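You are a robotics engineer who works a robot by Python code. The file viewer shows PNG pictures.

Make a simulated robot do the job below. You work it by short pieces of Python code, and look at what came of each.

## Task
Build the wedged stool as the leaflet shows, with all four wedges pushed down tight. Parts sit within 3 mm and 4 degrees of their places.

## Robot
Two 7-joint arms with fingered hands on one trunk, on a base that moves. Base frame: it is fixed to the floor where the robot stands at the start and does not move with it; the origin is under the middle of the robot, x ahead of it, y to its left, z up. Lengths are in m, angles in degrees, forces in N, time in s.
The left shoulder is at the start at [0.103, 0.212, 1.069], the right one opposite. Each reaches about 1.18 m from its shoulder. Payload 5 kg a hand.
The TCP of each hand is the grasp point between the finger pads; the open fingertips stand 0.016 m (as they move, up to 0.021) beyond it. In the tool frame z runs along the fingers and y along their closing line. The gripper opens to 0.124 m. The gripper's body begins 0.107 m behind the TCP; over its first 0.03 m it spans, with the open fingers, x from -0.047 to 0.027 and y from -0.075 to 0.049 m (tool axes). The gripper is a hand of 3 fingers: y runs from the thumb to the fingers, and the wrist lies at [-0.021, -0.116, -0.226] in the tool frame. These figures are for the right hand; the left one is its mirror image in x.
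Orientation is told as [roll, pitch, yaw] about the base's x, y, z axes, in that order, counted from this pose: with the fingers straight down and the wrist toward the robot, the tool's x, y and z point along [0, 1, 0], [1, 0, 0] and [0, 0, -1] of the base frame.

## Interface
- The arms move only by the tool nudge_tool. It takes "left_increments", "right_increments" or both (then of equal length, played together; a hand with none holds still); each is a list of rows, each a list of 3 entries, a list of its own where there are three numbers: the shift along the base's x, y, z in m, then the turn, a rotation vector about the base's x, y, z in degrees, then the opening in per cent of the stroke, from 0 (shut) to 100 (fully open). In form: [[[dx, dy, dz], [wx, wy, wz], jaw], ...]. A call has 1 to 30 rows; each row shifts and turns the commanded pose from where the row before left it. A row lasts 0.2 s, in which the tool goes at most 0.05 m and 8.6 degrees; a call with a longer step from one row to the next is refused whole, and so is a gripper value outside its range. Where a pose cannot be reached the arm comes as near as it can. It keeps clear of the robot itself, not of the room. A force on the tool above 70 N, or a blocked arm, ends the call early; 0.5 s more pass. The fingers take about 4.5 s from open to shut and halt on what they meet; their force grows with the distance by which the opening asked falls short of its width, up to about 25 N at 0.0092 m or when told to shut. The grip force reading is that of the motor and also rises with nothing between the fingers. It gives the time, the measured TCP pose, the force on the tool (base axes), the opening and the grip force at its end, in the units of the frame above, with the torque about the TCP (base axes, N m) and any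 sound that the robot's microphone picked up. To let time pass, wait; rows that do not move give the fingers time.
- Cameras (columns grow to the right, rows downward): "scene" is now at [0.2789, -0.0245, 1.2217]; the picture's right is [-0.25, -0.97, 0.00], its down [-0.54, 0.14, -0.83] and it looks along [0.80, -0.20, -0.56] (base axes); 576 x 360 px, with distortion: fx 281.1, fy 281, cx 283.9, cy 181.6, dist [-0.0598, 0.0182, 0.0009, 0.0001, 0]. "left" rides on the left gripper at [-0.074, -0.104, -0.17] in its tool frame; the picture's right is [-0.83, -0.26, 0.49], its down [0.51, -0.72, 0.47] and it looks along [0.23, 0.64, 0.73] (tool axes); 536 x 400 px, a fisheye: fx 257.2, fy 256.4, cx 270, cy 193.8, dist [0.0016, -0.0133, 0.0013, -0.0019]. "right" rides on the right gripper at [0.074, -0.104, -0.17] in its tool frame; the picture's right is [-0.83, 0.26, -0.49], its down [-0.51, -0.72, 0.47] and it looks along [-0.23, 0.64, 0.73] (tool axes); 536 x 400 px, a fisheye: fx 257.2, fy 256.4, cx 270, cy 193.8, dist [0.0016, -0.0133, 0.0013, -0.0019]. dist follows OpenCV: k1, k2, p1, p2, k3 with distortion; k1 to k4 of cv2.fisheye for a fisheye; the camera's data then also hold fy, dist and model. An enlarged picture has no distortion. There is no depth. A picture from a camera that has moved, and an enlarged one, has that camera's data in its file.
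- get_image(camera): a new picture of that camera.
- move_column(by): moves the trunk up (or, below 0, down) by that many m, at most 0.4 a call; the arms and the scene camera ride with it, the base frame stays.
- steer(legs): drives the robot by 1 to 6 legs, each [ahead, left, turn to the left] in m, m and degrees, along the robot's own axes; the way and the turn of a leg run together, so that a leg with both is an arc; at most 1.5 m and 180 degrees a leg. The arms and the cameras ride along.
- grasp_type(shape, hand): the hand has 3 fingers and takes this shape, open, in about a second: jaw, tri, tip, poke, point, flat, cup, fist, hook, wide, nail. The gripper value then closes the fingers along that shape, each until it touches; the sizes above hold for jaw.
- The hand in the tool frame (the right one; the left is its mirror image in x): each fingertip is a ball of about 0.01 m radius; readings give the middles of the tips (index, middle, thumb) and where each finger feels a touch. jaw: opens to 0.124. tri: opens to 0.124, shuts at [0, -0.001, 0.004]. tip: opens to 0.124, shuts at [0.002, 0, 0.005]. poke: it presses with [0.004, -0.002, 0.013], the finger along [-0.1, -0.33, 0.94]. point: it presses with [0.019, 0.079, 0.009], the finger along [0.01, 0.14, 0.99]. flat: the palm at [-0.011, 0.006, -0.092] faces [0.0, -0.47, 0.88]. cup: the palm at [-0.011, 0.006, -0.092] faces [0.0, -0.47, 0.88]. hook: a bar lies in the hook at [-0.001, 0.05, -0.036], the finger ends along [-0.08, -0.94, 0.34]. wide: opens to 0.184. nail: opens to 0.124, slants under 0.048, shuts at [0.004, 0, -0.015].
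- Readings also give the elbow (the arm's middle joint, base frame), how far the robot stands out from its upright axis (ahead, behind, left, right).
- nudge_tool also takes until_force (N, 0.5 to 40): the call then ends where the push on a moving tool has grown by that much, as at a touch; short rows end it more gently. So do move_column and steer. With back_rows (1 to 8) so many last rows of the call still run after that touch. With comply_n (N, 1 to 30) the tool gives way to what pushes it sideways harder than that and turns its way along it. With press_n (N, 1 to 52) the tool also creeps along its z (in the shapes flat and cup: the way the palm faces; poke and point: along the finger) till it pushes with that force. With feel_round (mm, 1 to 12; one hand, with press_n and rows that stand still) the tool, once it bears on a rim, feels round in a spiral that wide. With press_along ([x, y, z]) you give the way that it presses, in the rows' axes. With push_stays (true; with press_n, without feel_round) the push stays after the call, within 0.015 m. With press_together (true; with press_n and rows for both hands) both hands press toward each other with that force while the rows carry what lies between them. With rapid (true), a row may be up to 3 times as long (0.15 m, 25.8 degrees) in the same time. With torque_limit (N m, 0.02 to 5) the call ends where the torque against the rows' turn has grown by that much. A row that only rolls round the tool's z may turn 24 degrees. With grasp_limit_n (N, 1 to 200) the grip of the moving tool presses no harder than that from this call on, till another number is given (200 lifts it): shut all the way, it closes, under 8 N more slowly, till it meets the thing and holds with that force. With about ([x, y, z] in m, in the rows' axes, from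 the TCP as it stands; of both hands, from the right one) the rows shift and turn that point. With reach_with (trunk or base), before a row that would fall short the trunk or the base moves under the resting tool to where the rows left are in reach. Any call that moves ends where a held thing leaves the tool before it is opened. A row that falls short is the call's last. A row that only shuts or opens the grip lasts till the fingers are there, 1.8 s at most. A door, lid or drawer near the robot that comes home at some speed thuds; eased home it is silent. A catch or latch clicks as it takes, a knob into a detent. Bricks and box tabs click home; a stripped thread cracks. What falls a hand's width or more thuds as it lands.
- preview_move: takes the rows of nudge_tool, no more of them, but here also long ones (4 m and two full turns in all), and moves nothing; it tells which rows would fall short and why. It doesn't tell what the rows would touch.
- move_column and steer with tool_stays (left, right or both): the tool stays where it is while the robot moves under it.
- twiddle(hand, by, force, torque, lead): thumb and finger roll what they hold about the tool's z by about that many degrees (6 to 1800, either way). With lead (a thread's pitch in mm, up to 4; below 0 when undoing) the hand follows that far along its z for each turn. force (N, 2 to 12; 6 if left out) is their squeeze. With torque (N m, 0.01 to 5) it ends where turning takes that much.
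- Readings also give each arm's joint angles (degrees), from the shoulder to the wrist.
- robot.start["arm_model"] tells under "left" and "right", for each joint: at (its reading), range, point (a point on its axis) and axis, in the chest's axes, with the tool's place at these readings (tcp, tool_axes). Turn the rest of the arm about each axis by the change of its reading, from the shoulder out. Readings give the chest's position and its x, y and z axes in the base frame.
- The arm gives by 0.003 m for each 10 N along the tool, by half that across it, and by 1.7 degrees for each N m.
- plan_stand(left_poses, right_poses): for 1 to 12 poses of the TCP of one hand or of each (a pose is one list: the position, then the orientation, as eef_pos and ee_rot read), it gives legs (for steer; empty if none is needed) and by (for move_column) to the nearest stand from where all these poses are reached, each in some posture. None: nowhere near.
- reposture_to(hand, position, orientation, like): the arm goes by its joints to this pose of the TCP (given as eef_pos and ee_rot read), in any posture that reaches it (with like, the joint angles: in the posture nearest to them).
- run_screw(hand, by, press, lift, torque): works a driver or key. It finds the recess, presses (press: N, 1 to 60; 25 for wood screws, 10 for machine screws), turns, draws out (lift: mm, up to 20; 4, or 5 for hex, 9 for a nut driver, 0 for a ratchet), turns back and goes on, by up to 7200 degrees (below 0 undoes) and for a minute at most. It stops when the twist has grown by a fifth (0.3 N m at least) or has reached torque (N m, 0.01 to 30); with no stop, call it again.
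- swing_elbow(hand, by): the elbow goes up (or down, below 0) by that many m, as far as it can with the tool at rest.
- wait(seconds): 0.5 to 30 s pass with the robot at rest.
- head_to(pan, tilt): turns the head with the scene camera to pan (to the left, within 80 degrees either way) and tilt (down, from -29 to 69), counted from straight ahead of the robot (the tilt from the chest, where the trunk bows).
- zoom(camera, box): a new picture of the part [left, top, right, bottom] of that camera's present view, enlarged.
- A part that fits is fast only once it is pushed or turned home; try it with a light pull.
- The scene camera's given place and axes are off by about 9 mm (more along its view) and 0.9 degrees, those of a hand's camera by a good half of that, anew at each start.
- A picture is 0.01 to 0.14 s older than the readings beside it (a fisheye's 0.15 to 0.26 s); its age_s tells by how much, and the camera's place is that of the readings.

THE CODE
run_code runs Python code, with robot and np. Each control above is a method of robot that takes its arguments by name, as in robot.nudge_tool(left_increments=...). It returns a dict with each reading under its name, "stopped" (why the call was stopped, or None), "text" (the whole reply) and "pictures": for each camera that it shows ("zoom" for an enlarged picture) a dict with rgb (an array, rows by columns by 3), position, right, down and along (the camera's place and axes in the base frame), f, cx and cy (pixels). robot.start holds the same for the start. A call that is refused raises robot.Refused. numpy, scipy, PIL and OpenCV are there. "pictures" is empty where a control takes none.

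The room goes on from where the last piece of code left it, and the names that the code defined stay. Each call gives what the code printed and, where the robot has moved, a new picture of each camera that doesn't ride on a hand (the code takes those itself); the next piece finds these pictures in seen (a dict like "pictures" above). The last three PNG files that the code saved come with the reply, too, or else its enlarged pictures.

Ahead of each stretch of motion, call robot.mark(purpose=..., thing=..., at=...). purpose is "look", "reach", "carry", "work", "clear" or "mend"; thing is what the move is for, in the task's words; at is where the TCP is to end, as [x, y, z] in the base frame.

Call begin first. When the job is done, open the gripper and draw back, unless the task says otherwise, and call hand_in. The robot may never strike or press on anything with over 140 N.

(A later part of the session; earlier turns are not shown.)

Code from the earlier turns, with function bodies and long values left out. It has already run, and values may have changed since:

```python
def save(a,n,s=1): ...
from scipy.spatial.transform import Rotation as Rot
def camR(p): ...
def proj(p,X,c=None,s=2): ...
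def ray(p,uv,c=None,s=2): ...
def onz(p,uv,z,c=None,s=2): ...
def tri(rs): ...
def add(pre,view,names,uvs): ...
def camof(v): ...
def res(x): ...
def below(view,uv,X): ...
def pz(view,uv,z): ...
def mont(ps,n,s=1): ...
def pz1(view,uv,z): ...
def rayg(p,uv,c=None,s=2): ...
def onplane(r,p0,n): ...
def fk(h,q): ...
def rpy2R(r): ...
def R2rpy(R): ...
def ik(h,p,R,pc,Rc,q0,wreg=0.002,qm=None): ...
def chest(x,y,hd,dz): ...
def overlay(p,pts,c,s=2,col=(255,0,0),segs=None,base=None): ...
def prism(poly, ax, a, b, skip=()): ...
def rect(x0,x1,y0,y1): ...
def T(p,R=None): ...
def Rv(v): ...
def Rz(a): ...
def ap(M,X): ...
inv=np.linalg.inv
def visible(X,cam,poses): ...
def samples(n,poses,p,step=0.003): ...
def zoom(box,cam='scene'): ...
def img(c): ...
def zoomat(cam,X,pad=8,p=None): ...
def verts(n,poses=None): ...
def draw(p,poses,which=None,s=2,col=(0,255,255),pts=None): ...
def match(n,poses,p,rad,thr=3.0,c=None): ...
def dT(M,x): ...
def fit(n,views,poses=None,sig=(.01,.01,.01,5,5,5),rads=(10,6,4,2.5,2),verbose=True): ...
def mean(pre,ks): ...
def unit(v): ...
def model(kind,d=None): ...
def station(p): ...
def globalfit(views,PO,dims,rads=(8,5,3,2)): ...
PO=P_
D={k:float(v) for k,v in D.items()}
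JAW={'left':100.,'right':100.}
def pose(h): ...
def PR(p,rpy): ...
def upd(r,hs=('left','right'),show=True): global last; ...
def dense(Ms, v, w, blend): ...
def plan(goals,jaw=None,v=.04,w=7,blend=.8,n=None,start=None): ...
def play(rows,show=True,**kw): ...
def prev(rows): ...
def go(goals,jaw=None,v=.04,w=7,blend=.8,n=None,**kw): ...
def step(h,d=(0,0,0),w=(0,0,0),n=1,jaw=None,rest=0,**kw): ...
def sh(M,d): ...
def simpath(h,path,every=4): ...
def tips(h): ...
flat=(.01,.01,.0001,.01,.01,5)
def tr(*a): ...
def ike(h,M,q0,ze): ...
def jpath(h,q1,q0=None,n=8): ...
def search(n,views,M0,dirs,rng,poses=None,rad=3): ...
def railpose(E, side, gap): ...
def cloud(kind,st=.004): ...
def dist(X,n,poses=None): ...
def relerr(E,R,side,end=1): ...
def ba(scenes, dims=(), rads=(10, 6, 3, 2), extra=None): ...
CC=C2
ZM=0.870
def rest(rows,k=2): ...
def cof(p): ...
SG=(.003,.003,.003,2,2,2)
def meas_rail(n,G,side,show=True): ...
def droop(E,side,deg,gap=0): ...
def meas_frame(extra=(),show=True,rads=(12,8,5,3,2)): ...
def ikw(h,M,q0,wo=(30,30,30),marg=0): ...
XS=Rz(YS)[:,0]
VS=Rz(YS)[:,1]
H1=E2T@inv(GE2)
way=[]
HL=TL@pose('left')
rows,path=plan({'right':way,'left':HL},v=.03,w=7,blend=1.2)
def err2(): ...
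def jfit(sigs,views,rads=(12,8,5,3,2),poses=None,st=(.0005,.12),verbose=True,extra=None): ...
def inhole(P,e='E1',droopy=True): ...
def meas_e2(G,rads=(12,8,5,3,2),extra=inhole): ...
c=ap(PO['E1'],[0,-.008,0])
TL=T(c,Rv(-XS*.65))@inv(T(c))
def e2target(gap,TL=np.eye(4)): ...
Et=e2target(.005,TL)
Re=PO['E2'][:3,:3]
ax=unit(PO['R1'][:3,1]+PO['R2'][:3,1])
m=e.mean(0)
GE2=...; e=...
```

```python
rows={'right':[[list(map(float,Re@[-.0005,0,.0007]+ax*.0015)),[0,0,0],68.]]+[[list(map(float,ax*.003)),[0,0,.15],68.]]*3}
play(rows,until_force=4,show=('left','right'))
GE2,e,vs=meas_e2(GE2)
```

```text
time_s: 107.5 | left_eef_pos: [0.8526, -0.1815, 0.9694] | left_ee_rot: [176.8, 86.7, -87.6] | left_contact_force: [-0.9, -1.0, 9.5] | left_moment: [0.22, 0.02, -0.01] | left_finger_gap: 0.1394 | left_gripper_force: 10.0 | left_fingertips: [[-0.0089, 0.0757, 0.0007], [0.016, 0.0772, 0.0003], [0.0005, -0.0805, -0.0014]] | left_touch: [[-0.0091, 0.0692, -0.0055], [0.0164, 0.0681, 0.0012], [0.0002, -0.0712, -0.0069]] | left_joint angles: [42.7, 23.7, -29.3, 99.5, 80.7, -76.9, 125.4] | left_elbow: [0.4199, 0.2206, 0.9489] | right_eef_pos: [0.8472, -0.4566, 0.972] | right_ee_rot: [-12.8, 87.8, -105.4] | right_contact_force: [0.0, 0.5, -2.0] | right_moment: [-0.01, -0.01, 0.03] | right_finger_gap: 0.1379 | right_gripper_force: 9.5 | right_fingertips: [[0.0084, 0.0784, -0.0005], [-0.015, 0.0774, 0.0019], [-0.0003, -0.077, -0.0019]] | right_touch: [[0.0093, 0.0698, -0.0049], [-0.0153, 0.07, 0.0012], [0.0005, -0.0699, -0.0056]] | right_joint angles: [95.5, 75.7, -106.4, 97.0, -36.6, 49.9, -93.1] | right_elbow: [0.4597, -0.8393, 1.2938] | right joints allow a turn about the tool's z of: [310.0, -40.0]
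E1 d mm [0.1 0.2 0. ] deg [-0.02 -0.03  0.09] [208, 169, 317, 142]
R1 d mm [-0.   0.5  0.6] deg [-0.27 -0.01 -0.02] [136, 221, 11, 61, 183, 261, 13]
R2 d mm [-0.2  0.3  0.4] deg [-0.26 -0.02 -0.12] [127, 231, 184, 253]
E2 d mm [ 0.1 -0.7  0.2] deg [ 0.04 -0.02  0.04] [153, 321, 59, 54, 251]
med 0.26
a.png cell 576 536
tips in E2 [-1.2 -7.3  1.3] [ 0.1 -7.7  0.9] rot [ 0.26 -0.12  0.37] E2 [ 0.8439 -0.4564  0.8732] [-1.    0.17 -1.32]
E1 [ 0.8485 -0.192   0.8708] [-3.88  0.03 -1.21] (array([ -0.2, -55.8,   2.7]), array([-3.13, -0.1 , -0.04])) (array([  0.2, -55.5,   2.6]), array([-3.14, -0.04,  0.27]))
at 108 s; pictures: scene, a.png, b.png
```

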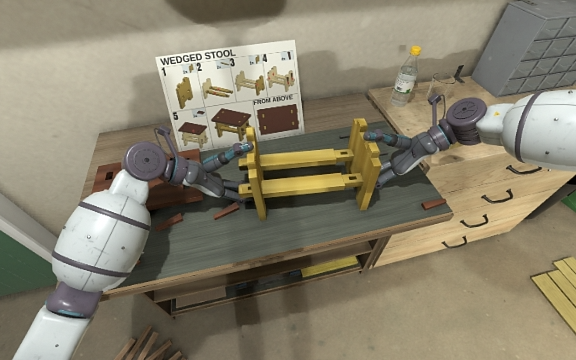

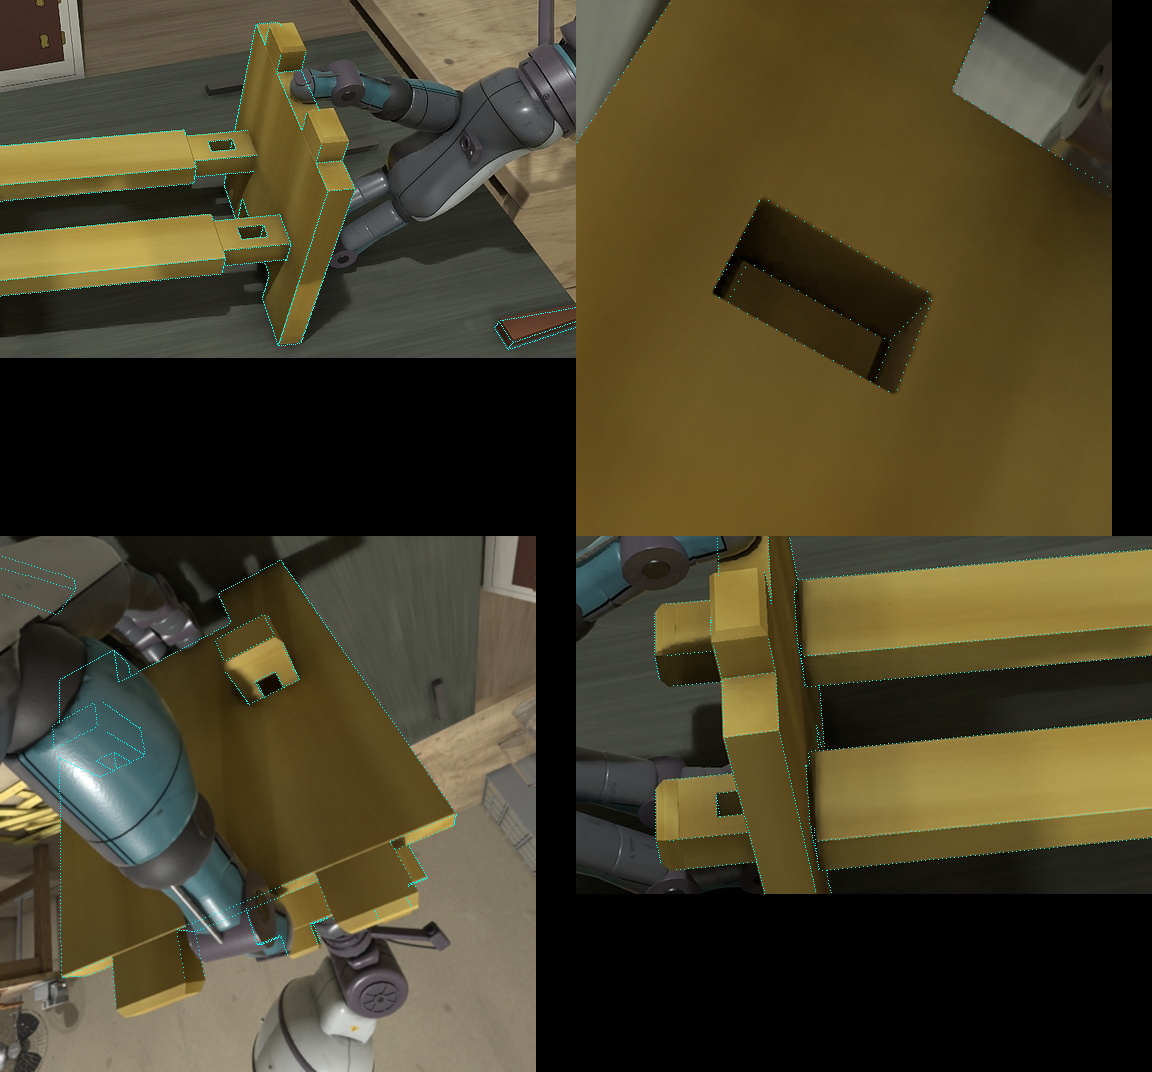

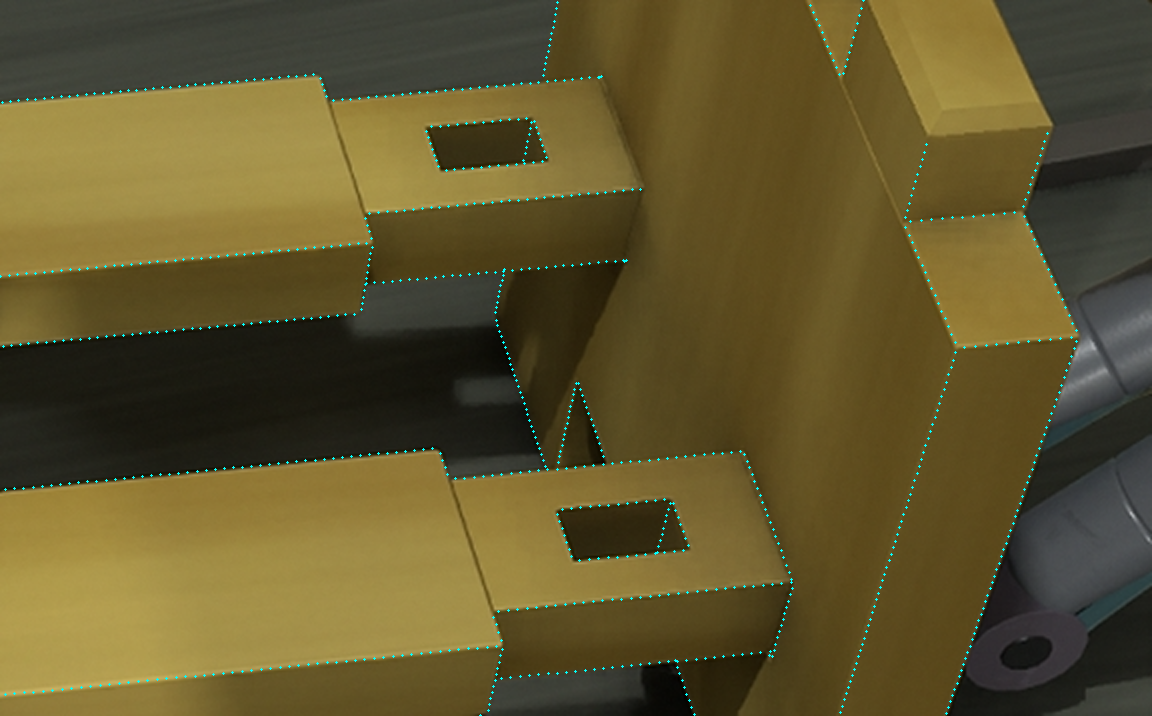

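```python
c=ap(PO['E1'],[0,-.008,0]); TL=T(c,Rv(XS*3.8))@inv(T(c)); HL=TL@pose('left'); H0=pose('left')
dl=(HL[:3,3]-H0[:3,3])/5
rows={'left':[[[0,0,0],[0,0,0],68.]]*4+[[list(map(float,dl)),list(map(float,XS*3.8/5)),68.]]*5,
      'right':[[list(map(float,VS*.0410/9+[0,0,-.0001])),list(map(float,XS*.08)),68.]]*9}
play(rows,until_force=6)
for n in ('E1',): PO[n]=TL@PO[n]
for n,s in (('R1',1),('R2',-1)): PO[n]=droop(PO['E1'],s,-.4,.0005)
both=lambda P:np.r_[inhole(P,'E1',False),inhole(P,'E2',False)]
GE2,e,vs=meas_e2(GE2,extra=both,rads=(16,12,8,5,3,2))
```

```text
time_s: 109.8 | left_eef_pos: [0.8527, -0.1873, 0.9691] | left_ee_rot: [-40.4, 89.7, 55.5] | left_contact_force: [-0.3, 1.6, 7.2] | left_moment: [0.19, 0.09, 0.03] | left_finger_gap: 0.1383 | left_gripper_force: 9.4 | left_fingertips: [[-0.0091, 0.077, 0.0002], [0.016, 0.0772, 0.0003], [0.0005, -0.0805, -0.0014]] | left_touch: [[-0.0085, 0.0686, -0.0038], [0.0157, 0.0689, 0.0009], [0.0002, -0.071, -0.0078]] | left_joint angles: [43.9, 23.9, -31.0, 100.6, 77.7, -77.9, 128.2] | left_elbow: [0.4262, 0.2179, 0.9526] | right_eef_pos: [0.8498, -0.4125, 0.9712] | right_ee_rot: [-27.0, 88.8, -119.5] | right_contact_force: [-0.1, 0.4, -1.3] | right_moment: [-0.05, -0.15, 0.01] | right_finger_gap: 0.1376 | right_gripper_force: 10.0 | right_fingertips: [[0.0093, 0.0794, -0.0003], [-0.015, 0.0774, 0.0019], [0.0011, -0.0781, -0.0024]] | right_touch: [[0.0092, 0.0699, -0.0039], [-0.0149, 0.0703, 0.001], [0.0013, -0.0692, -0.005]] | right_joint angles: [95.9, 72.9, -107.6, 98.9, -36.3, 45.9, -91.3] | right_elbow: [0.478, -0.83, 1.2921] | left joints allow a turn about the tool's z of: [80.0, -100.0] | right joints allow a turn about the tool's z of: [310.0, -40.0]
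E1 d mm [-0.9 -0.7  0.1] deg [-0.36  0.15 -0.19] [74, 215, 172, 316, 115]
R1 d mm [ 0.5 -0.1 -0.6] deg [0.3  0.27 0.5 ] [68, 206, 75, 66, 206, 278, 70]
R2 d mm [ 0.5  0.2 -0.3] deg [0.29 0.25 0.66] [85, 248, 199, 268]
E2 d mm [-1.3 -1.2 -1.2] deg [0.13 0.12 0.1 ] [145, 316, 42, 85, 90, 220]
med 0.33
a.png cell 576 536
tips in E2 [  0.  -55.9   0.4] [  0.4 -55.4   0.1] rot [-0.4  -0.09  0.57] E2 [ 0.8452 -0.4117  0.8712] [ 0.2   0.31 -1.12]
E1 [ 0.8476 -0.1927  0.8704] [-0.44  0.13 -1.41] (array([  0.3, -56.2,   0.2]), array([-0.25, -0.12,  0.69])) (array([  0.8, -56.1,   0.2]), array([-0.24, -0.1 ,  0.85]))
at 110 s; pictures: scene, a.png, b.png
```

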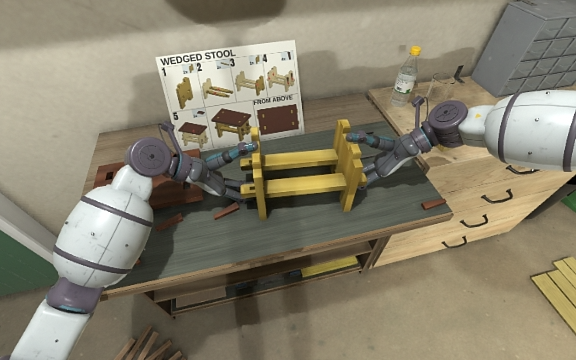

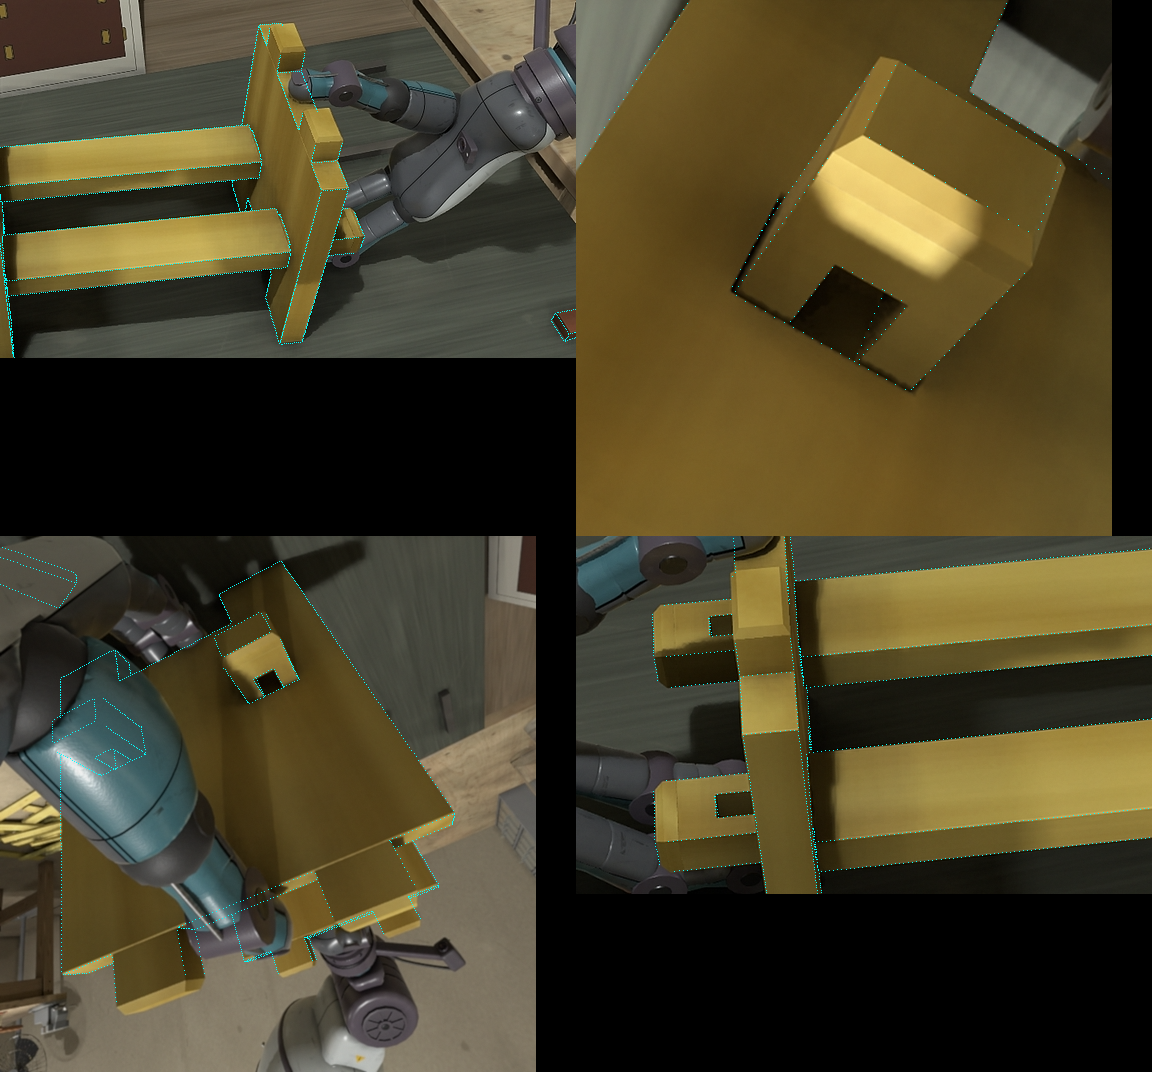

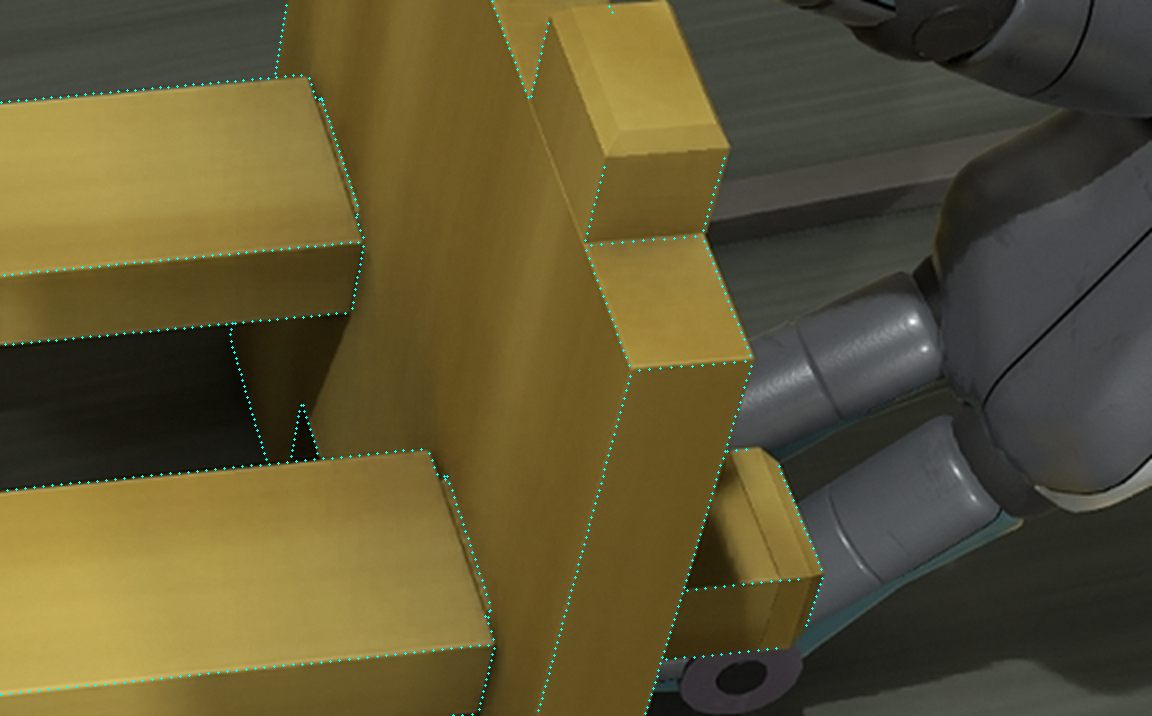

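```python
step('right',VS*.003+[-.002,0,-.0015],n=2,until_force=5,show=('left','right'))
robot.mark(purpose='clear',thing='both ends of the stool',at=[0.85,-0.48,0.98])
play({'left':[[[0,0,.0035],[0,0,0],68.],[[0,0,0],[0,0,0],81.],[[0,0,0],[0,0,0],81.]],'right':[[[0,0,0],[0,0,0],68.],[[0,0,0],[0,0,0],81.],[[0,0,0],[0,0,0],81.]]})
_,e,vs=meas_e2(None,extra=both)
```

```text
time_s: 111.0 | left_eef_pos: [0.8518, -0.1874, 0.9692] | left_ee_rot: [-15.6, 89.6, 80.2] | left_contact_force: [0.6, 0.7, 2.7] | left_moment: [0.03, 0.08, 0.0] | left_finger_gap: 0.1383 | left_gripper_force: 9.9 | left_fingertips: [[-0.0091, 0.077, 0.0002], [0.016, 0.0772, 0.0003], [-0.0004, -0.0787, -0.0021]] | left_touch: [[-0.0089, 0.0691, -0.0042], [0.0161, 0.0688, 0.0011], [-0.0006, -0.0713, -0.0061]] | left_joint angles: [44.0, 24.0, -31.0, 100.7, 77.6, -78.0, 128.5] | left_elbow: [0.4264, 0.221, 0.9541] | right_eef_pos: [0.8486, -0.4133, 0.9698] | right_ee_rot: [-18.8, 88.8, -111.3] | right_contact_force: [0.2, -1.1, -1.6] | right_moment: [-0.08, -0.2, -0.01] | right_finger_gap: 0.1376 | right_gripper_force: 10.0 | right_fingertips: [[0.0088, 0.0782, 0.0012], [-0.0149, 0.0774, 0.0023], [0.0007, -0.0795, -0.0016]] | right_touch: [[0.0096, 0.0701, -0.0054], [-0.0156, 0.0699, 0.001], [0.0005, -0.0699, -0.0063]] | right_joint angles: [95.8, 73.1, -107.5, 99.2, -36.6, 45.6, -91.1] | right_elbow: [0.4756, -0.8294, 1.2921] | right joints allow a turn about the tool's z of: [310.0, -50.0] | stopped in row 2 (right hand): the force on the tool changed by as much as was asked; the commanded pose now lies on the row's line, as far along as the tool got
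STOPPED stopped in row 2 (right hand): the force on the tool changed by as much as was asked; the commanded pose now lies on the row's line, as far along as the tool got
time_s: 112.8 | left_eef_pos: [0.8527, -0.1878, 0.9722] | left_ee_rot: [-41.9, 89.7, 54.1] | left_contact_force: [0.2, -0.3, 0.5] | left_mean force: [0.22, 0.12, -0.27] | left_moment: [-0.02, -0.01, 0.01] | left_finger_gap: 0.1491 | left_gripper_force: 0.1 | left_fingertips: [[-0.0087, 0.0823, -0.0043], [0.0165, 0.0838, -0.0033], [-0.0011, -0.0852, -0.0052]] | left_joint angles: [44.1, 24.0, -30.9, 100.9, 77.7, -78.1, 128.6] | left_elbow: [0.4279, 0.221, 0.9561] | right_eef_pos: [0.8481, -0.4119, 0.9694] | right_ee_rot: [-35.2, 88.8, -127.6] | right_contact_force: [0.7, 0.7, 3.7] | right_mean force: [0.06, 0.34, 2.0] | right_moment: [0.01, -0.03, -0.01] | right_finger_gap: 0.1483 | right_gripper_force: 0.0 | right_fingertips: [[0.0089, 0.0839, -0.0039], [-0.0151, 0.0825, -0.0032], [-0.0003, -0.0847, -0.0054]] | right_touch: [-, [-0.015, 0.1012, -0.0215], -] | right_joint angles: [95.8, 73.0, -107.5, 99.1, -36.3, 45.9, -91.1] | right_elbow: [0.474, -0.8298, 1.2933] | left joints allow a turn about the tool's z of: [80.0, -70.0] | right joints allow a turn about the tool's z of: [310.0, -50.0]
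E1 d mm [ 0.9  3.8 -0.6] deg [ 0.33 -0.06  0.3 ] [13, 216, 182, 320, 93]
R1 d mm [ 0.1  2.4 -0.7] deg [ 0.06 -0.16 -0.41] [67, 201, 71, 64, 200, 272, 76]
R2 d mm [-0.1  2.  -0.9] deg [ 0.07 -0.18 -0.46] [84, 235, 190, 263]
E2 d mm [-0.4  1.1 -0.7] deg [-0.35 -0.27  0.02] [150, 314, 44, 95, 92, 235]
med 0.28
a.png cell 576 536
tips in E2 [ -0.3 -55.   -0.3] [ -0.2 -55.   -0.3] rot [0.01 0.   0.09] E2 [ 0.8448 -0.4106  0.8705] [-0.14  0.04 -1.1 ]
E1 [ 0.8485 -0.1889  0.8698] [-0.12  0.07 -1.11] (array([ -0.3, -55.1,  -0.1]), array([ 0.01, -0.02, -0.02])) (array([  0.2, -55. ,  -0.1]), array([0.01, 0.02, 0.1 ]))
at 113 s; pictures: scene, a.png, b.png
```

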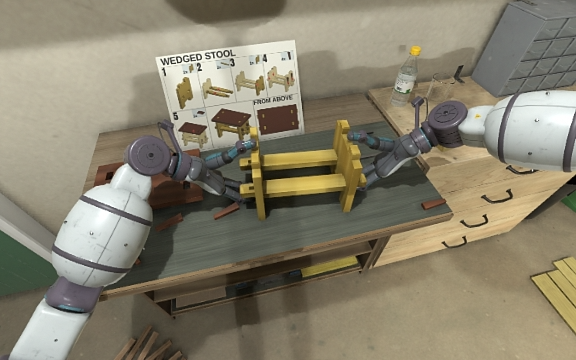

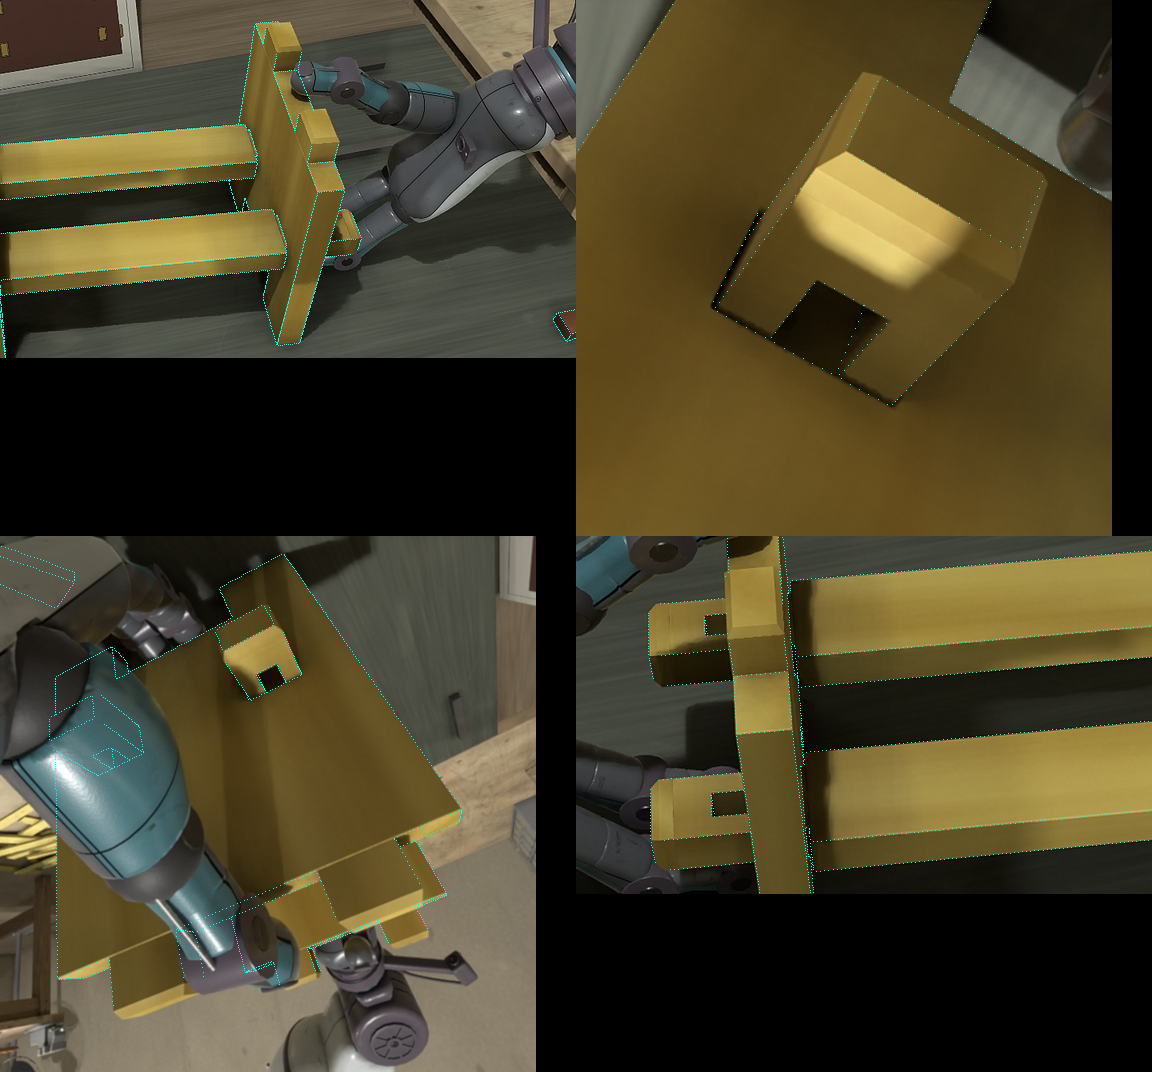

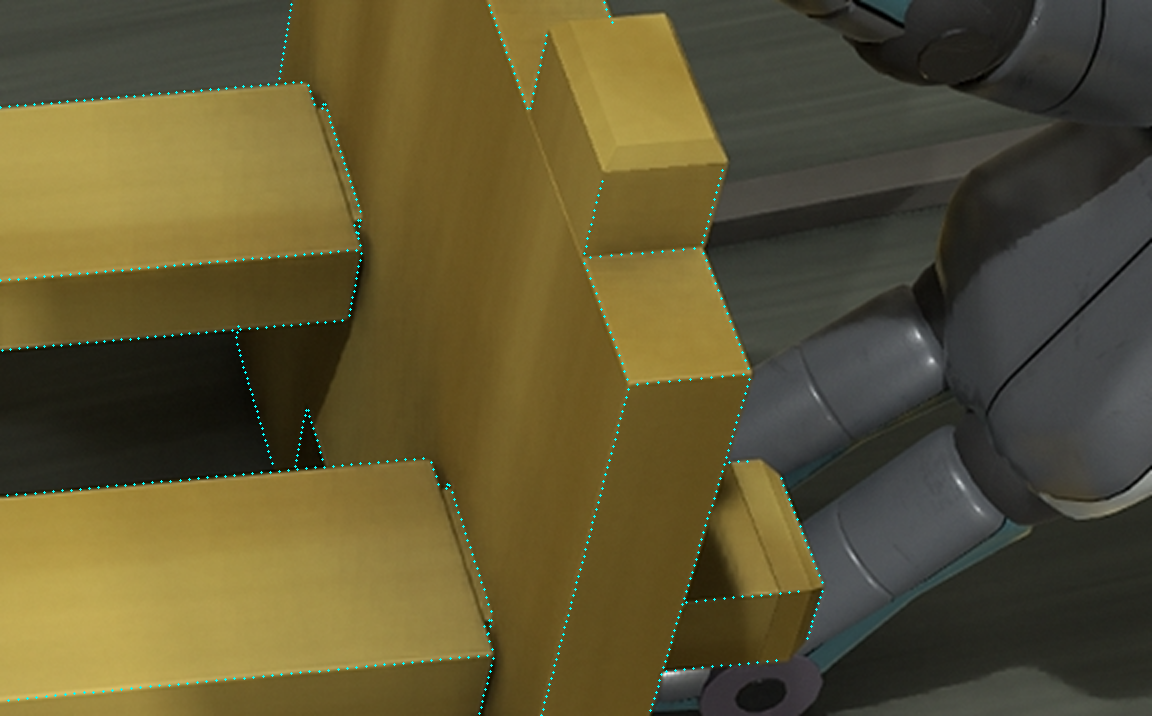

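```python
z3=zoomat('scene',np.r_[verts('W3'),tips('left')[:2]],14)
PO.update(jfit({'W3':flat},[z3]))
save(draw(z3,PO,pts=tips('left')),'a.png')
AL=30
def gripB(h,al=AL,dn=.007,out=.012):
    # tool pose in the wedge's frame
    z=np.array([0,-np.sin(np.radians(al)),-np.cos(np.radians(al))]); y=np.array([1.,0,0])*(1 if h=='left' else -1); R=np.c_[np.cross(y,z),y,z]
    return T(np.array([0,out,-dn])-R@[.002*(1 if h=='right' else -1),0,.005],R)
def gripA(sg,s=.046,h='left'):
    # sg=+1: head toward tool +x
    w=D['w0']+(D['w1']-D['w0'])*s/D['wl']; a=unit([0,(D['w0']-D['w1'])/2/D['wl'],1]); z=np.array([1.,0,0]); x=a*sg; R=np.c_[x,np.cross(z,x),z]
    return T(np.array([0,w/2,-s])-R@[.004*(1 if h=='right' else -1),0,-.012],R)
def slot(e,side):
    # wedge frame with its head at the rail's top, straight side on the end's outer face
    return PO[e]@T([(-side if e=='E1' else side)*D['hx'],-D['t']/2,D['hz']+.009],Rz(180))
for w,sg,h in (('W3',-1,'left'),('W2',-1,'left'),('W4',1,'right'),('W1',-1,'right')):
    M=PO[w]@gripA(sg,h=h); print(w,M[:3,3],R2rpy(M[:3,:3]))
for e,h in (('E1','left'),('E2','right')):
    M=slot(e,1)@T([0,0,.07])@gripB(h); print(e,M[:3,3],R2rpy(M[:3,:3]))
HA=PR([.80,-.36,1.14],[-45,0,0]); Wm=HA@inv(gripA(-1)); HB=Wm@gripB('right'); print(HB,R2rpy(HB[:3,:3]))
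PA=PO['W3']@gripA(-1); PB=slot('E2',1)@T([0,0,.07])@gripB('right')
rows,path=plan({'left':[sh(pose('left'),[0,.1,.03]),PA,HA],'right':[sh(pose('right'),[0,-.1,.03]),HB,PB]},v=.05,w=8.5); simpath('left',path['left'],4); simpath('right',path['right'],3)
```

```text
W3 d mm [-0.5 -0.1  0. ] deg [-0.    0.   -0.06] [85]
med 0.12
W3 [ 0.7933 -0.081   0.863 ] [-0.0001  0.0001 26.6117]
W2 [0.7782 0.0664 0.863 ] [-0.      0.     25.1924]
W4 [ 0.7517 -0.6665  0.863 ] [ 0.0001 -0.      7.9721]
W1 [0.6999 0.1305 0.863 ] [  0.     -0.    136.357]
E1 [ 0.8942 -0.1646  1.024 ] [-30.1174   0.0656  -1.1057]
E2 [ 0.8895 -0.436   1.0249] [29.8589  0.0397 -1.101 ]
[[-0.8994  0.     -0.4372  0.8064]
 [-0.3091  0.7071  0.636  -0.3847]
 [ 0.3091  0.7071 -0.636   1.1816]
 [ 0.      0.      0.      1.    ]] [ 25.9228 -45.      90.    ]
0 [ 44.  24. -31. 101.  78. -78. 129.] 0.0 elbow [0.43 0.22 0.96] wrist [0.81 0.03 1.09]
4 [ 44.  31. -25. 101.  85. -82. 125.] 0.0 elbow [0.41 0.27 0.98] wrist [0.81 0.13 1.12]
8 [ 49.  33. -32. 103.  76. -87. 116.] 0.0 elbow [0.44 0.29 1.01] wrist [0.81 0.1  1.15]
12 [ 54.  35. -41. 106.  63. -91. 108.] 0.0 elbow [0.46 0.3  1.03] wrist [0.8  0.05 1.16]
16 [ 58.  35. -52. 111.  49. -94. 102.] 0.0 elbow [0.47 0.3  1.05] wrist [ 0.77 -0.01  1.16]
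20 [ 61.  35. -63. 115.  32. -97.  96.] 0.0 elbow [0.49 0.3  1.06] wrist [ 0.72 -0.07  1.13]
24 [ 64.  34. -73. 118.  19. -98.  91.] 0.0 elbow [0.5  0.29 1.06] wrist [ 0.68 -0.12  1.11]
28 [ 66.  30. -66. 123.  26. -91.  91.] 0.0 elbow [0.53 0.27 1.07] wrist [ 0.67 -0.14  1.19]
32 [ 67.  25. -61. 124.  32. -82.  91.] 0.0 elbow [0.55 0.23 1.07] wrist [ 0.67 -0.16  1.25]
36 [ 68.  19. -57. 121.  35. -74.  90.] 0.0 elbow [0.58 0.18 1.07] wrist [ 0.68 -0.19  1.28]
0 [  96.   73. -108.   99.  -36.   46.  -91.] 0.0 elbow [ 0.48 -0.83  1.29] wrist [ 0.82 -0.63  1.09]
3 [  97.   78. -106.   94.  -34.   56.  -97.] 0.0 elbow [ 0.44 -0.85  1.3 ] wrist [ 0.82 -0.73  1.12]
6 [  93.   80. -102.   95.  -26.   52. -124.] 0.0 elbow [ 0.43 -0.85  1.3 ] wrist [ 0.81 -0.73  1.11]
9 [  89.   79.  -97.   94.  -17.   52. -153.] 0.0 elbow [ 0.43 -0.85  1.29] wrist [ 0.82 -0.72  1.11]
12 [  59.   75.  -60.   93.  -21.   58. -172.] 0.0 elbow [ 0.43 -0.84  1.23] wrist [ 0.83 -0.71  1.11]
15 [  34.   50.   -8.   91.  -49.   78. -172.] 0.0 elbow [ 0.43 -0.75  1.05] wrist [ 0.86 -0.69  1.13]
18 [  45.   15.   25.   92.  -78.  115. -172.] 1.76 elbow [ 0.52 -0.51  0.95] wrist [ 0.88 -0.66  1.16]
21 [  48.   12.   24.   99.  -71.  115. -172.] 9.98 elbow [ 0.54 -0.49  0.96] wrist [ 0.86 -0.63  1.23]
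24 [  50.   11.   24.  105.  -69.  115. -172.] 15.82 elbow [ 0.56 -0.48  0.97] wrist [ 0.84 -0.61  1.28]
27 [  47.   13.   25.  108.  -89.  115. -172.] 12.13 elbow [ 0.54 -0.5   0.95] wrist [ 0.81 -0.62  1.28]
30 [  31.   46.    2.  113.  -90.   69. -172.] 4.88 elbow [ 0.42 -0.73  1.03] wrist [ 0.79 -0.61  1.24]
33 [  28.   52.   -2.  114. -104.   61. -156.] 0.0 elbow [ 0.4  -0.77  1.05] wrist [ 0.78 -0.6   1.21]
36 [  30.   51.   -6.  116. -122.   68. -136.] 0.0 elbow [ 0.41 -0.76  1.05] wrist [ 0.77 -0.56  1.21]
at 113 s; pictures: a.png
```

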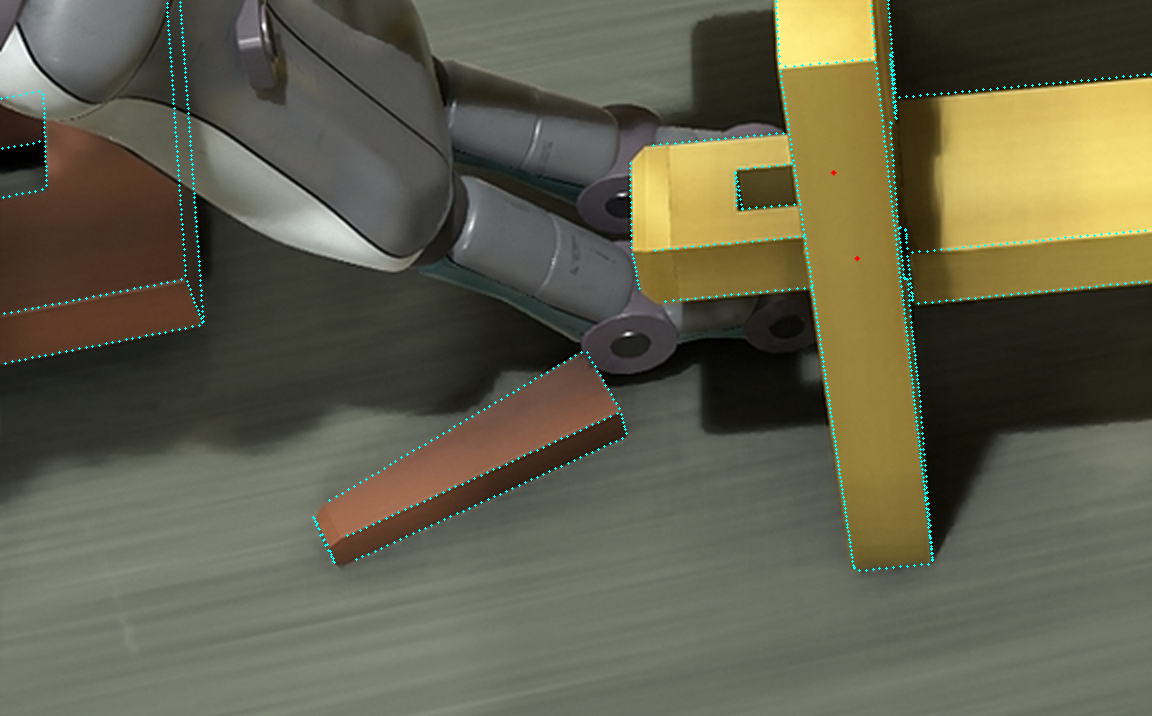

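```python
def ang(A,B): return round(float(np.degrees(Rot.from_matrix(A[:3,:3]@B[:3,:3].T).magnitude())))
qR=[60,70,-60,110,70,-50,30]; qL=[65,30,-60,118,40,-80,80]
print('insR',ike('right',PB,qR,1.27))
for rpy in ([-45,0,0],[-70,0,-20],[-90,0,-30],[-70,20,-30],[-60,30,-20]):
    HA=PR([.78,-.33,1.15],rpy); HB=HA@inv(gripA(-1))@gripB('right')
    print(rpy,ang(PA,HA),ang(HB,PB),R2rpy(HB[:3,:3]).round(0),ike('left',HA,qL,1.08),ike('right',HB,qR,1.27))
PBL=slot('E1',1)@T([0,0,.07])@gripB('left'); print('insL',ike('left',PBL,qL,1.08))
P4=PO['W4']@gripA(1,h='right'); print('W4',ike('right',P4,qR,1.27))
for rpy in ([30,0,0],[45,-30,-20],[60,-20,-40],[45,0,-30]):
    HA=PR([.76,-.25,1.15],rpy); HB=HA@inv(gripA(1,h='right'))@gripB('left')
    print(rpy,ang(P4,HA),ang(HB,PBL),R2rpy(HB[:3,:3]).round(0),ike('right',HA,qR,1.27),ike('left',HB,qL,1.08))
P1=PO['W1']@gripA(-1,h='right'); print('W1',ike('right',P1,[100,0,-100,90,160,-50,-100],1.25),ike('right',P1,[100,0,-100,90,-100,-50,100],1.25))
P1b=PO['W1']@gripA(1,h='right'); print('W1b',ike('right',P1b,[100,0,-100,90,30,-100,130],1.25))
P1l=PO['W1']@gripA(-1,h='left'); print('W1 left 136',ike('left',P1l,[60,60,-60,120,-40,-90,160],1.25)); P1m=PO['W1']@gripA(1,h='left'); print('W1 left -44',ike('left',P1m,qL,1.1))
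P2r=PO['W2']@gripA(-1,h='right'); print('W2 right',ike('right',P2r,[100,0,-100,90,10,-70,80],1.25))
```

```text
insR (array([ 74.,  77., -69., 116.,  65., -38.,  63.]), np.float64(0.0), array([ 0.43, -0.85,  1.27]))
[-45, 0, 0] 52 98 [ 26. -45.  90.] (array([ 69.,  23., -57., 126.,  38., -74.,  92.]), np.float64(0.0), array([0.57, 0.22, 1.08])) (array([ 80.,  65., -66.,  96., 164., -76., -70.]), np.float64(0.0), array([ 0.52, -0.8 ,  1.24]))
[-70, 0, -20] 82 73 [ 26. -20.  70.] (array([ 67.,  32., -59., 115.,  75., -36.,  64.]), np.float64(0.0), array([0.53, 0.28, 1.08])) (array([ 82.,  69., -60., 109., 135., -61., -31.]), np.float64(0.0), array([ 0.5 , -0.82,  1.27]))
[-90, 0, -30] 103 61 [26.  0. 60.] (array([ 68.,  32., -66., 104., 131., -27.,  19.]), np.float64(0.0), array([0.53, 0.28, 1.08])) (array([ 86.,  63., -58., 111., 114., -71.,  -1.]), np.float64(0.0), array([ 0.54, -0.79,  1.27]))
[-70, 20, -30] 82 62 [ 47. -19.  53.] (array([ 69.,  25., -53., 105.,  92., -60.,  62.]), np.float64(0.0), array([0.56, 0.23, 1.08])) (array([ 81.,  71., -65., 106., 148., -56., -26.]), np.float64(0.0), array([ 0.48, -0.82,  1.27]))
[-60, 30, -20] 70 72 [ 60. -26.  54.] (array([ 70.,  21., -50., 107.,  80., -75.,  78.]), np.float64(0.0), array([0.58, 0.2 , 1.08])) (array([ 78.,  68., -68.,  98., 164., -63., -38.]), np.float64(0.0), array([ 0.5 , -0.81,  1.25]))
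insL (array([ 65.,  34., -54., 111.,  45., -65.,  65.]), np.float64(0.0), array([0.51, 0.3 , 1.08]))
W4 (array([ 133.,   98., -147.,  117.,   45.,  -33.,   42.]), np.float64(0.0), array([ 0.29, -0.88,  1.29]))
[30, 0, 0] 31 103 [-26.  60.  90.] (array([ 86.,  66., -67., 140.,  54., -66.,  93.]), np.float64(0.0), array([ 0.52, -0.8 ,  1.27])) (array([  60.,   16.,  -35.,  132.,   52., -115.,  172.]), np.float64(2.34), array([0.54, 0.17, 1.02]))
[45, -30, -20] 54 74 [-65.  38.  43.] (array([ 100.,   64., -109.,  144.,  -16.,  -71.,  139.]), np.float64(4.72), array([ 0.54, -0.79,  1.3 ])) (array([ 66.,  32., -54., 142.,  33., -93., 161.]), np.float64(0.0), array([0.52, 0.28, 1.08]))
[60, -20, -40] 71 55 [-49.  28.  39.] (array([ 102.,   52., -117.,  144.,  -17.,  -96.,  162.]), np.float64(4.78), array([ 0.62, -0.72,  1.29])) (array([  68.,   24.,  -47.,  136.,   43., -105.,  136.]), np.float64(0.0), array([0.56, 0.23, 1.08]))
[45, 0, -30] 58 73 [-26.  45.  60.] (array([ 93.,  62., -82., 144.,  32., -78., 137.]), np.float64(3.11), array([ 0.55, -0.78,  1.28])) (array([  75.,   20.,  -44.,  123.,   65., -115.,  150.]), np.float64(0.0), array([0.6 , 0.2 , 1.12]))
W1 (array([  98.,    3., -109.,   79.,  122.,  -50.,  -71.]), np.float64(0.0), array([ 0.73, -0.34,  1.25])) (array([  98.,    3., -109.,   79.,  -58.,   50.,  109.]), np.float64(0.0), array([ 0.73, -0.34,  1.25]))
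W1b (array([  97.,  -13., -113.,   86.,   66., -102.,  153.]), np.float64(0.0), array([ 0.69, -0.21,  1.25]))
W1 left 136 (array([  71.,   50.,  -75.,  104.,   68., -115.,  172.]), np.float64(8.29), array([0.46, 0.39, 1.15]))
W1 left -44 (array([ 26.,  61., -27., 119.,  66., -55., -14.]), np.float64(0.0), array([0.24, 0.44, 1.1 ]))
W2 right (array([  98.,   12., -111.,  103.,   36.,  -66.,   92.]), np.float64(0.0), array([ 0.73, -0.42,  1.25]))
at 113 s; pictures: none, as the robot has not moved
```

```python
HL0,HR0=pose('left'),pose('right')
wl=[sh(HL0,[.005,.006,.001]),sh(HL0,[.005,.021,.002]),sh(HL0,[.002,.032,.022]),sh(HL0,[0,.065,.05]),T(HL0[:3,3]+[-.01,.12,.065],Rv([-12,0,5])@HL0[:3,:3])]
wr=[sh(HR0,[0,-.006,.003]),sh(HR0,[0,-.021,.004]),sh(HR0,[0,-.035,.02]),sh(HR0,[0,-.075,.05]),T(HR0[:3,3]+[-.02,-.14,.13],Rv([15,0,10])@HR0[:3,:3])]
ra,_=plan({'left':wl[:2],'right':wr[:2]},n=3,blend=.05)
rb,_=plan({'left':wl[2:],'right':wr[2:]},start={'left':wl[1],'right':wr[1]},blend=.3)
play({h:ra[h]+rb[h] for h in ra})
upd(robot.grasp_type(shape='nail',hand='left'),show=False); upd(robot.grasp_type(shape='tip',hand='right')); JAW.update(left=100.,right=100.)
HA=PR([.81,-.35,1.135],[-70,0,-20]); HB=HA@inv(gripA(-1))@gripB('right'); HBp=HB@T([0,0,-.06]); HBp=sh(HBp,[0,-.06,0])
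q1=ike('right',HBp,[82,69,-60,109,135,-61,-31],1.29); print(HBp[:3,3],q1); jpath('right',q1[0])
def meas_stool(extra=(),show=True,parts=('E1','E2','R1','R2')):
    ps=img('scene'); vs=[zoomat('scene',np.r_[verts(e),ap(PO[e],[[0,-.05,.08]])],6,ps) for e in ('E1','E2')]+list(extra)
    PO.update(jfit({n:SG for n in parts},vs,extra=lambda P:np.r_[both(P),[(P[e][2,3]-ZM)/.0002 for e in ('E1','E2')],[P[e][2,0]/.001 for e in ('E1','E2')]])); err2(); print('span',np.linalg.norm(ap(PO['E1'],[0,0,.18])-ap(PO['E2'],[0,0,.18])))
    if show: mont([draw(z,PO,s=1) for z in vs],'a.png')
    return vs
vs=meas_stool()
```

```text
time_s: 115.9 | left_eef_pos: [0.8437, -0.0676, 1.0371] | left_ee_rot: [172.3, 78.5, -86.9] | left_contact_force: [0.0, 0.4, -0.2] | left_moment: [-0.02, -0.01, 0.01] | left_finger_gap: 0.1482 | left_gripper_force: 0.0 | left_fingertips: [[-0.0081, 0.0841, -0.004], [0.0165, 0.0838, -0.0033], [-0.0011, -0.0852, -0.0052]] | left_joint angles: [37.8, 30.7, -17.3, 103.3, 92.8, -77.8, 124.6] | left_elbow: [0.3707, 0.2694, 0.9567] | right_eef_pos: [0.8251, -0.5516, 1.0987] | right_ee_rot: [179.6, 76.3, 97.2] | right_contact_force: [-0.1, 0.1, -0.6] | right_moment: [0.0, 0.01, -0.03] | right_finger_gap: 0.1504 | right_gripper_force: 0.1 | right_fingertips: [[0.0083, 0.083, -0.0042], [-0.0154, 0.0847, -0.0039], [-0.0003, -0.0848, -0.0049]] | right_joint angles: [97.9, 80.0, -102.0, 86.0, -20.6, 77.9, -107.2] | right_elbow: [0.425, -0.8546, 1.3098] | left joints allow a turn about the tool's z of: [270.0, -90.0] | right joints allow a turn about the tool's z of: [60.0, -50.0]
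time_s: 117.8 | left_eef_pos: [0.8436, -0.0676, 1.0371] | left_ee_rot: [172.2, 78.6, -86.9] | left_contact_force: [0.1, 0.4, -0.1] | left_moment: [-0.01, -0.02, -0.01] | left_finger_gap: 0.1105 | left_gripper_force: 0.1 | left_fingertips: [[-0.0004, 0.0707, 0.0031], [0.0132, -0.0044, -0.0553], [0.0002, -0.0723, 0.0017]] | left_joint angles: [37.8, 30.7, -17.3, 103.3, 92.8, -77.8, 124.6] | left_elbow: [0.3707, 0.2694, 0.9567] | right_eef_pos: [0.825, -0.5516, 1.0987] | right_ee_rot: [179.7, 76.3, 97.2] | right_contact_force: [-1.0, -0.6, -0.7] | right_moment: [-0.01, 0.01, 0.03] | right_finger_gap: 0.112 | right_gripper_force: 0.0 | right_fingertips: [[-0.0001, 0.0715, 0.0034], [-0.013, -0.0032, -0.0549], [-0.0006, -0.0728, 0.0025]] | right_joint angles: [97.9, 80.0, -102.0, 85.9, -20.7, 77.9, -107.2] | right_elbow: [0.425, -0.8546, 1.3098]
[ 0.8327 -0.443   1.2339] (array([ 86.,  71., -60.,  96., 141., -74., -39.]), np.float64(0.0), array([ 0.49, -0.82,  1.29]))
[ 0.83 -0.55  1.1 ] [180.  76.  97.] elbow [ 0.43 -0.85  1.31] wrist [ 0.84 -0.8   1.16]
[ 0.94 -0.54  1.19] [-168.   60.   84.] elbow [ 0.43 -0.85  1.31] wrist [ 0.85 -0.78  1.18]
[ 1.04 -0.58  1.26] [-145.   43.   81.] elbow [ 0.44 -0.85  1.31] wrist [ 0.87 -0.75  1.21]
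[ 1.11 -0.63  1.27] [-120.   26.   79.] elbow [ 0.45 -0.84  1.31] wrist [ 0.88 -0.73  1.24]
[ 1.13 -0.66  1.24] [-93.   9.  75.] elbow [ 0.46 -0.84  1.3 ] wrist [ 0.88 -0.71  1.26]
[ 1.11 -0.64  1.18] [-64.  -4.  71.] elbow [ 0.47 -0.83  1.3 ] wrist [ 0.89 -0.69  1.29]
[ 1.05 -0.57  1.15] [-33. -13.  66.] elbow [ 0.47 -0.83  1.3 ] wrist [ 0.89 -0.67  1.32]
[ 0.95 -0.49  1.16] [ -1. -17.  65.] elbow [ 0.48 -0.83  1.29] wrist [ 0.89 -0.66  1.34]
[ 0.83 -0.44  1.23] [ 27. -20.  70.] elbow [ 0.49 -0.82  1.29] wrist [ 0.88 -0.64  1.37]
E1 d mm [0.7 0.2 0.2] deg [ 0.1  -0.06 -0.13] [335, 103]
E2 d mm [ 0.3  0.1 -0.5] deg [ 0.11 -0.04 -0.11] [49, 320]
R1 d mm [ 0.4  0.1 -0. ] deg [ 0.14 -0.06 -0.  ] [267, 210]
R2 d mm [ 0.5  0.2 -0.1] deg [ 0.14 -0.05 -0.07] [252, 247]
med 0.17
tips in E2 [ -0.1 -54.7  -0.1] [ -0.  -54.9  -0.2] rot [ 0.05 -0.    0.14] E2 [ 0.8451 -0.4104  0.87  ] [-0.03  0.   -1.21]
E1 [ 0.8493 -0.1887  0.87  ] [-0.02  0.01 -1.23] (array([  0. , -55.2,  -0. ]), array([-0.03, -0.03,  0.11])) (array([  0.3, -55. ,  -0.1]), array([-0.03,  0.01,  0.16]))
span 0.22172559087527904
a.png cell 576 358
at 118 s; pictures: scene, a.png
```

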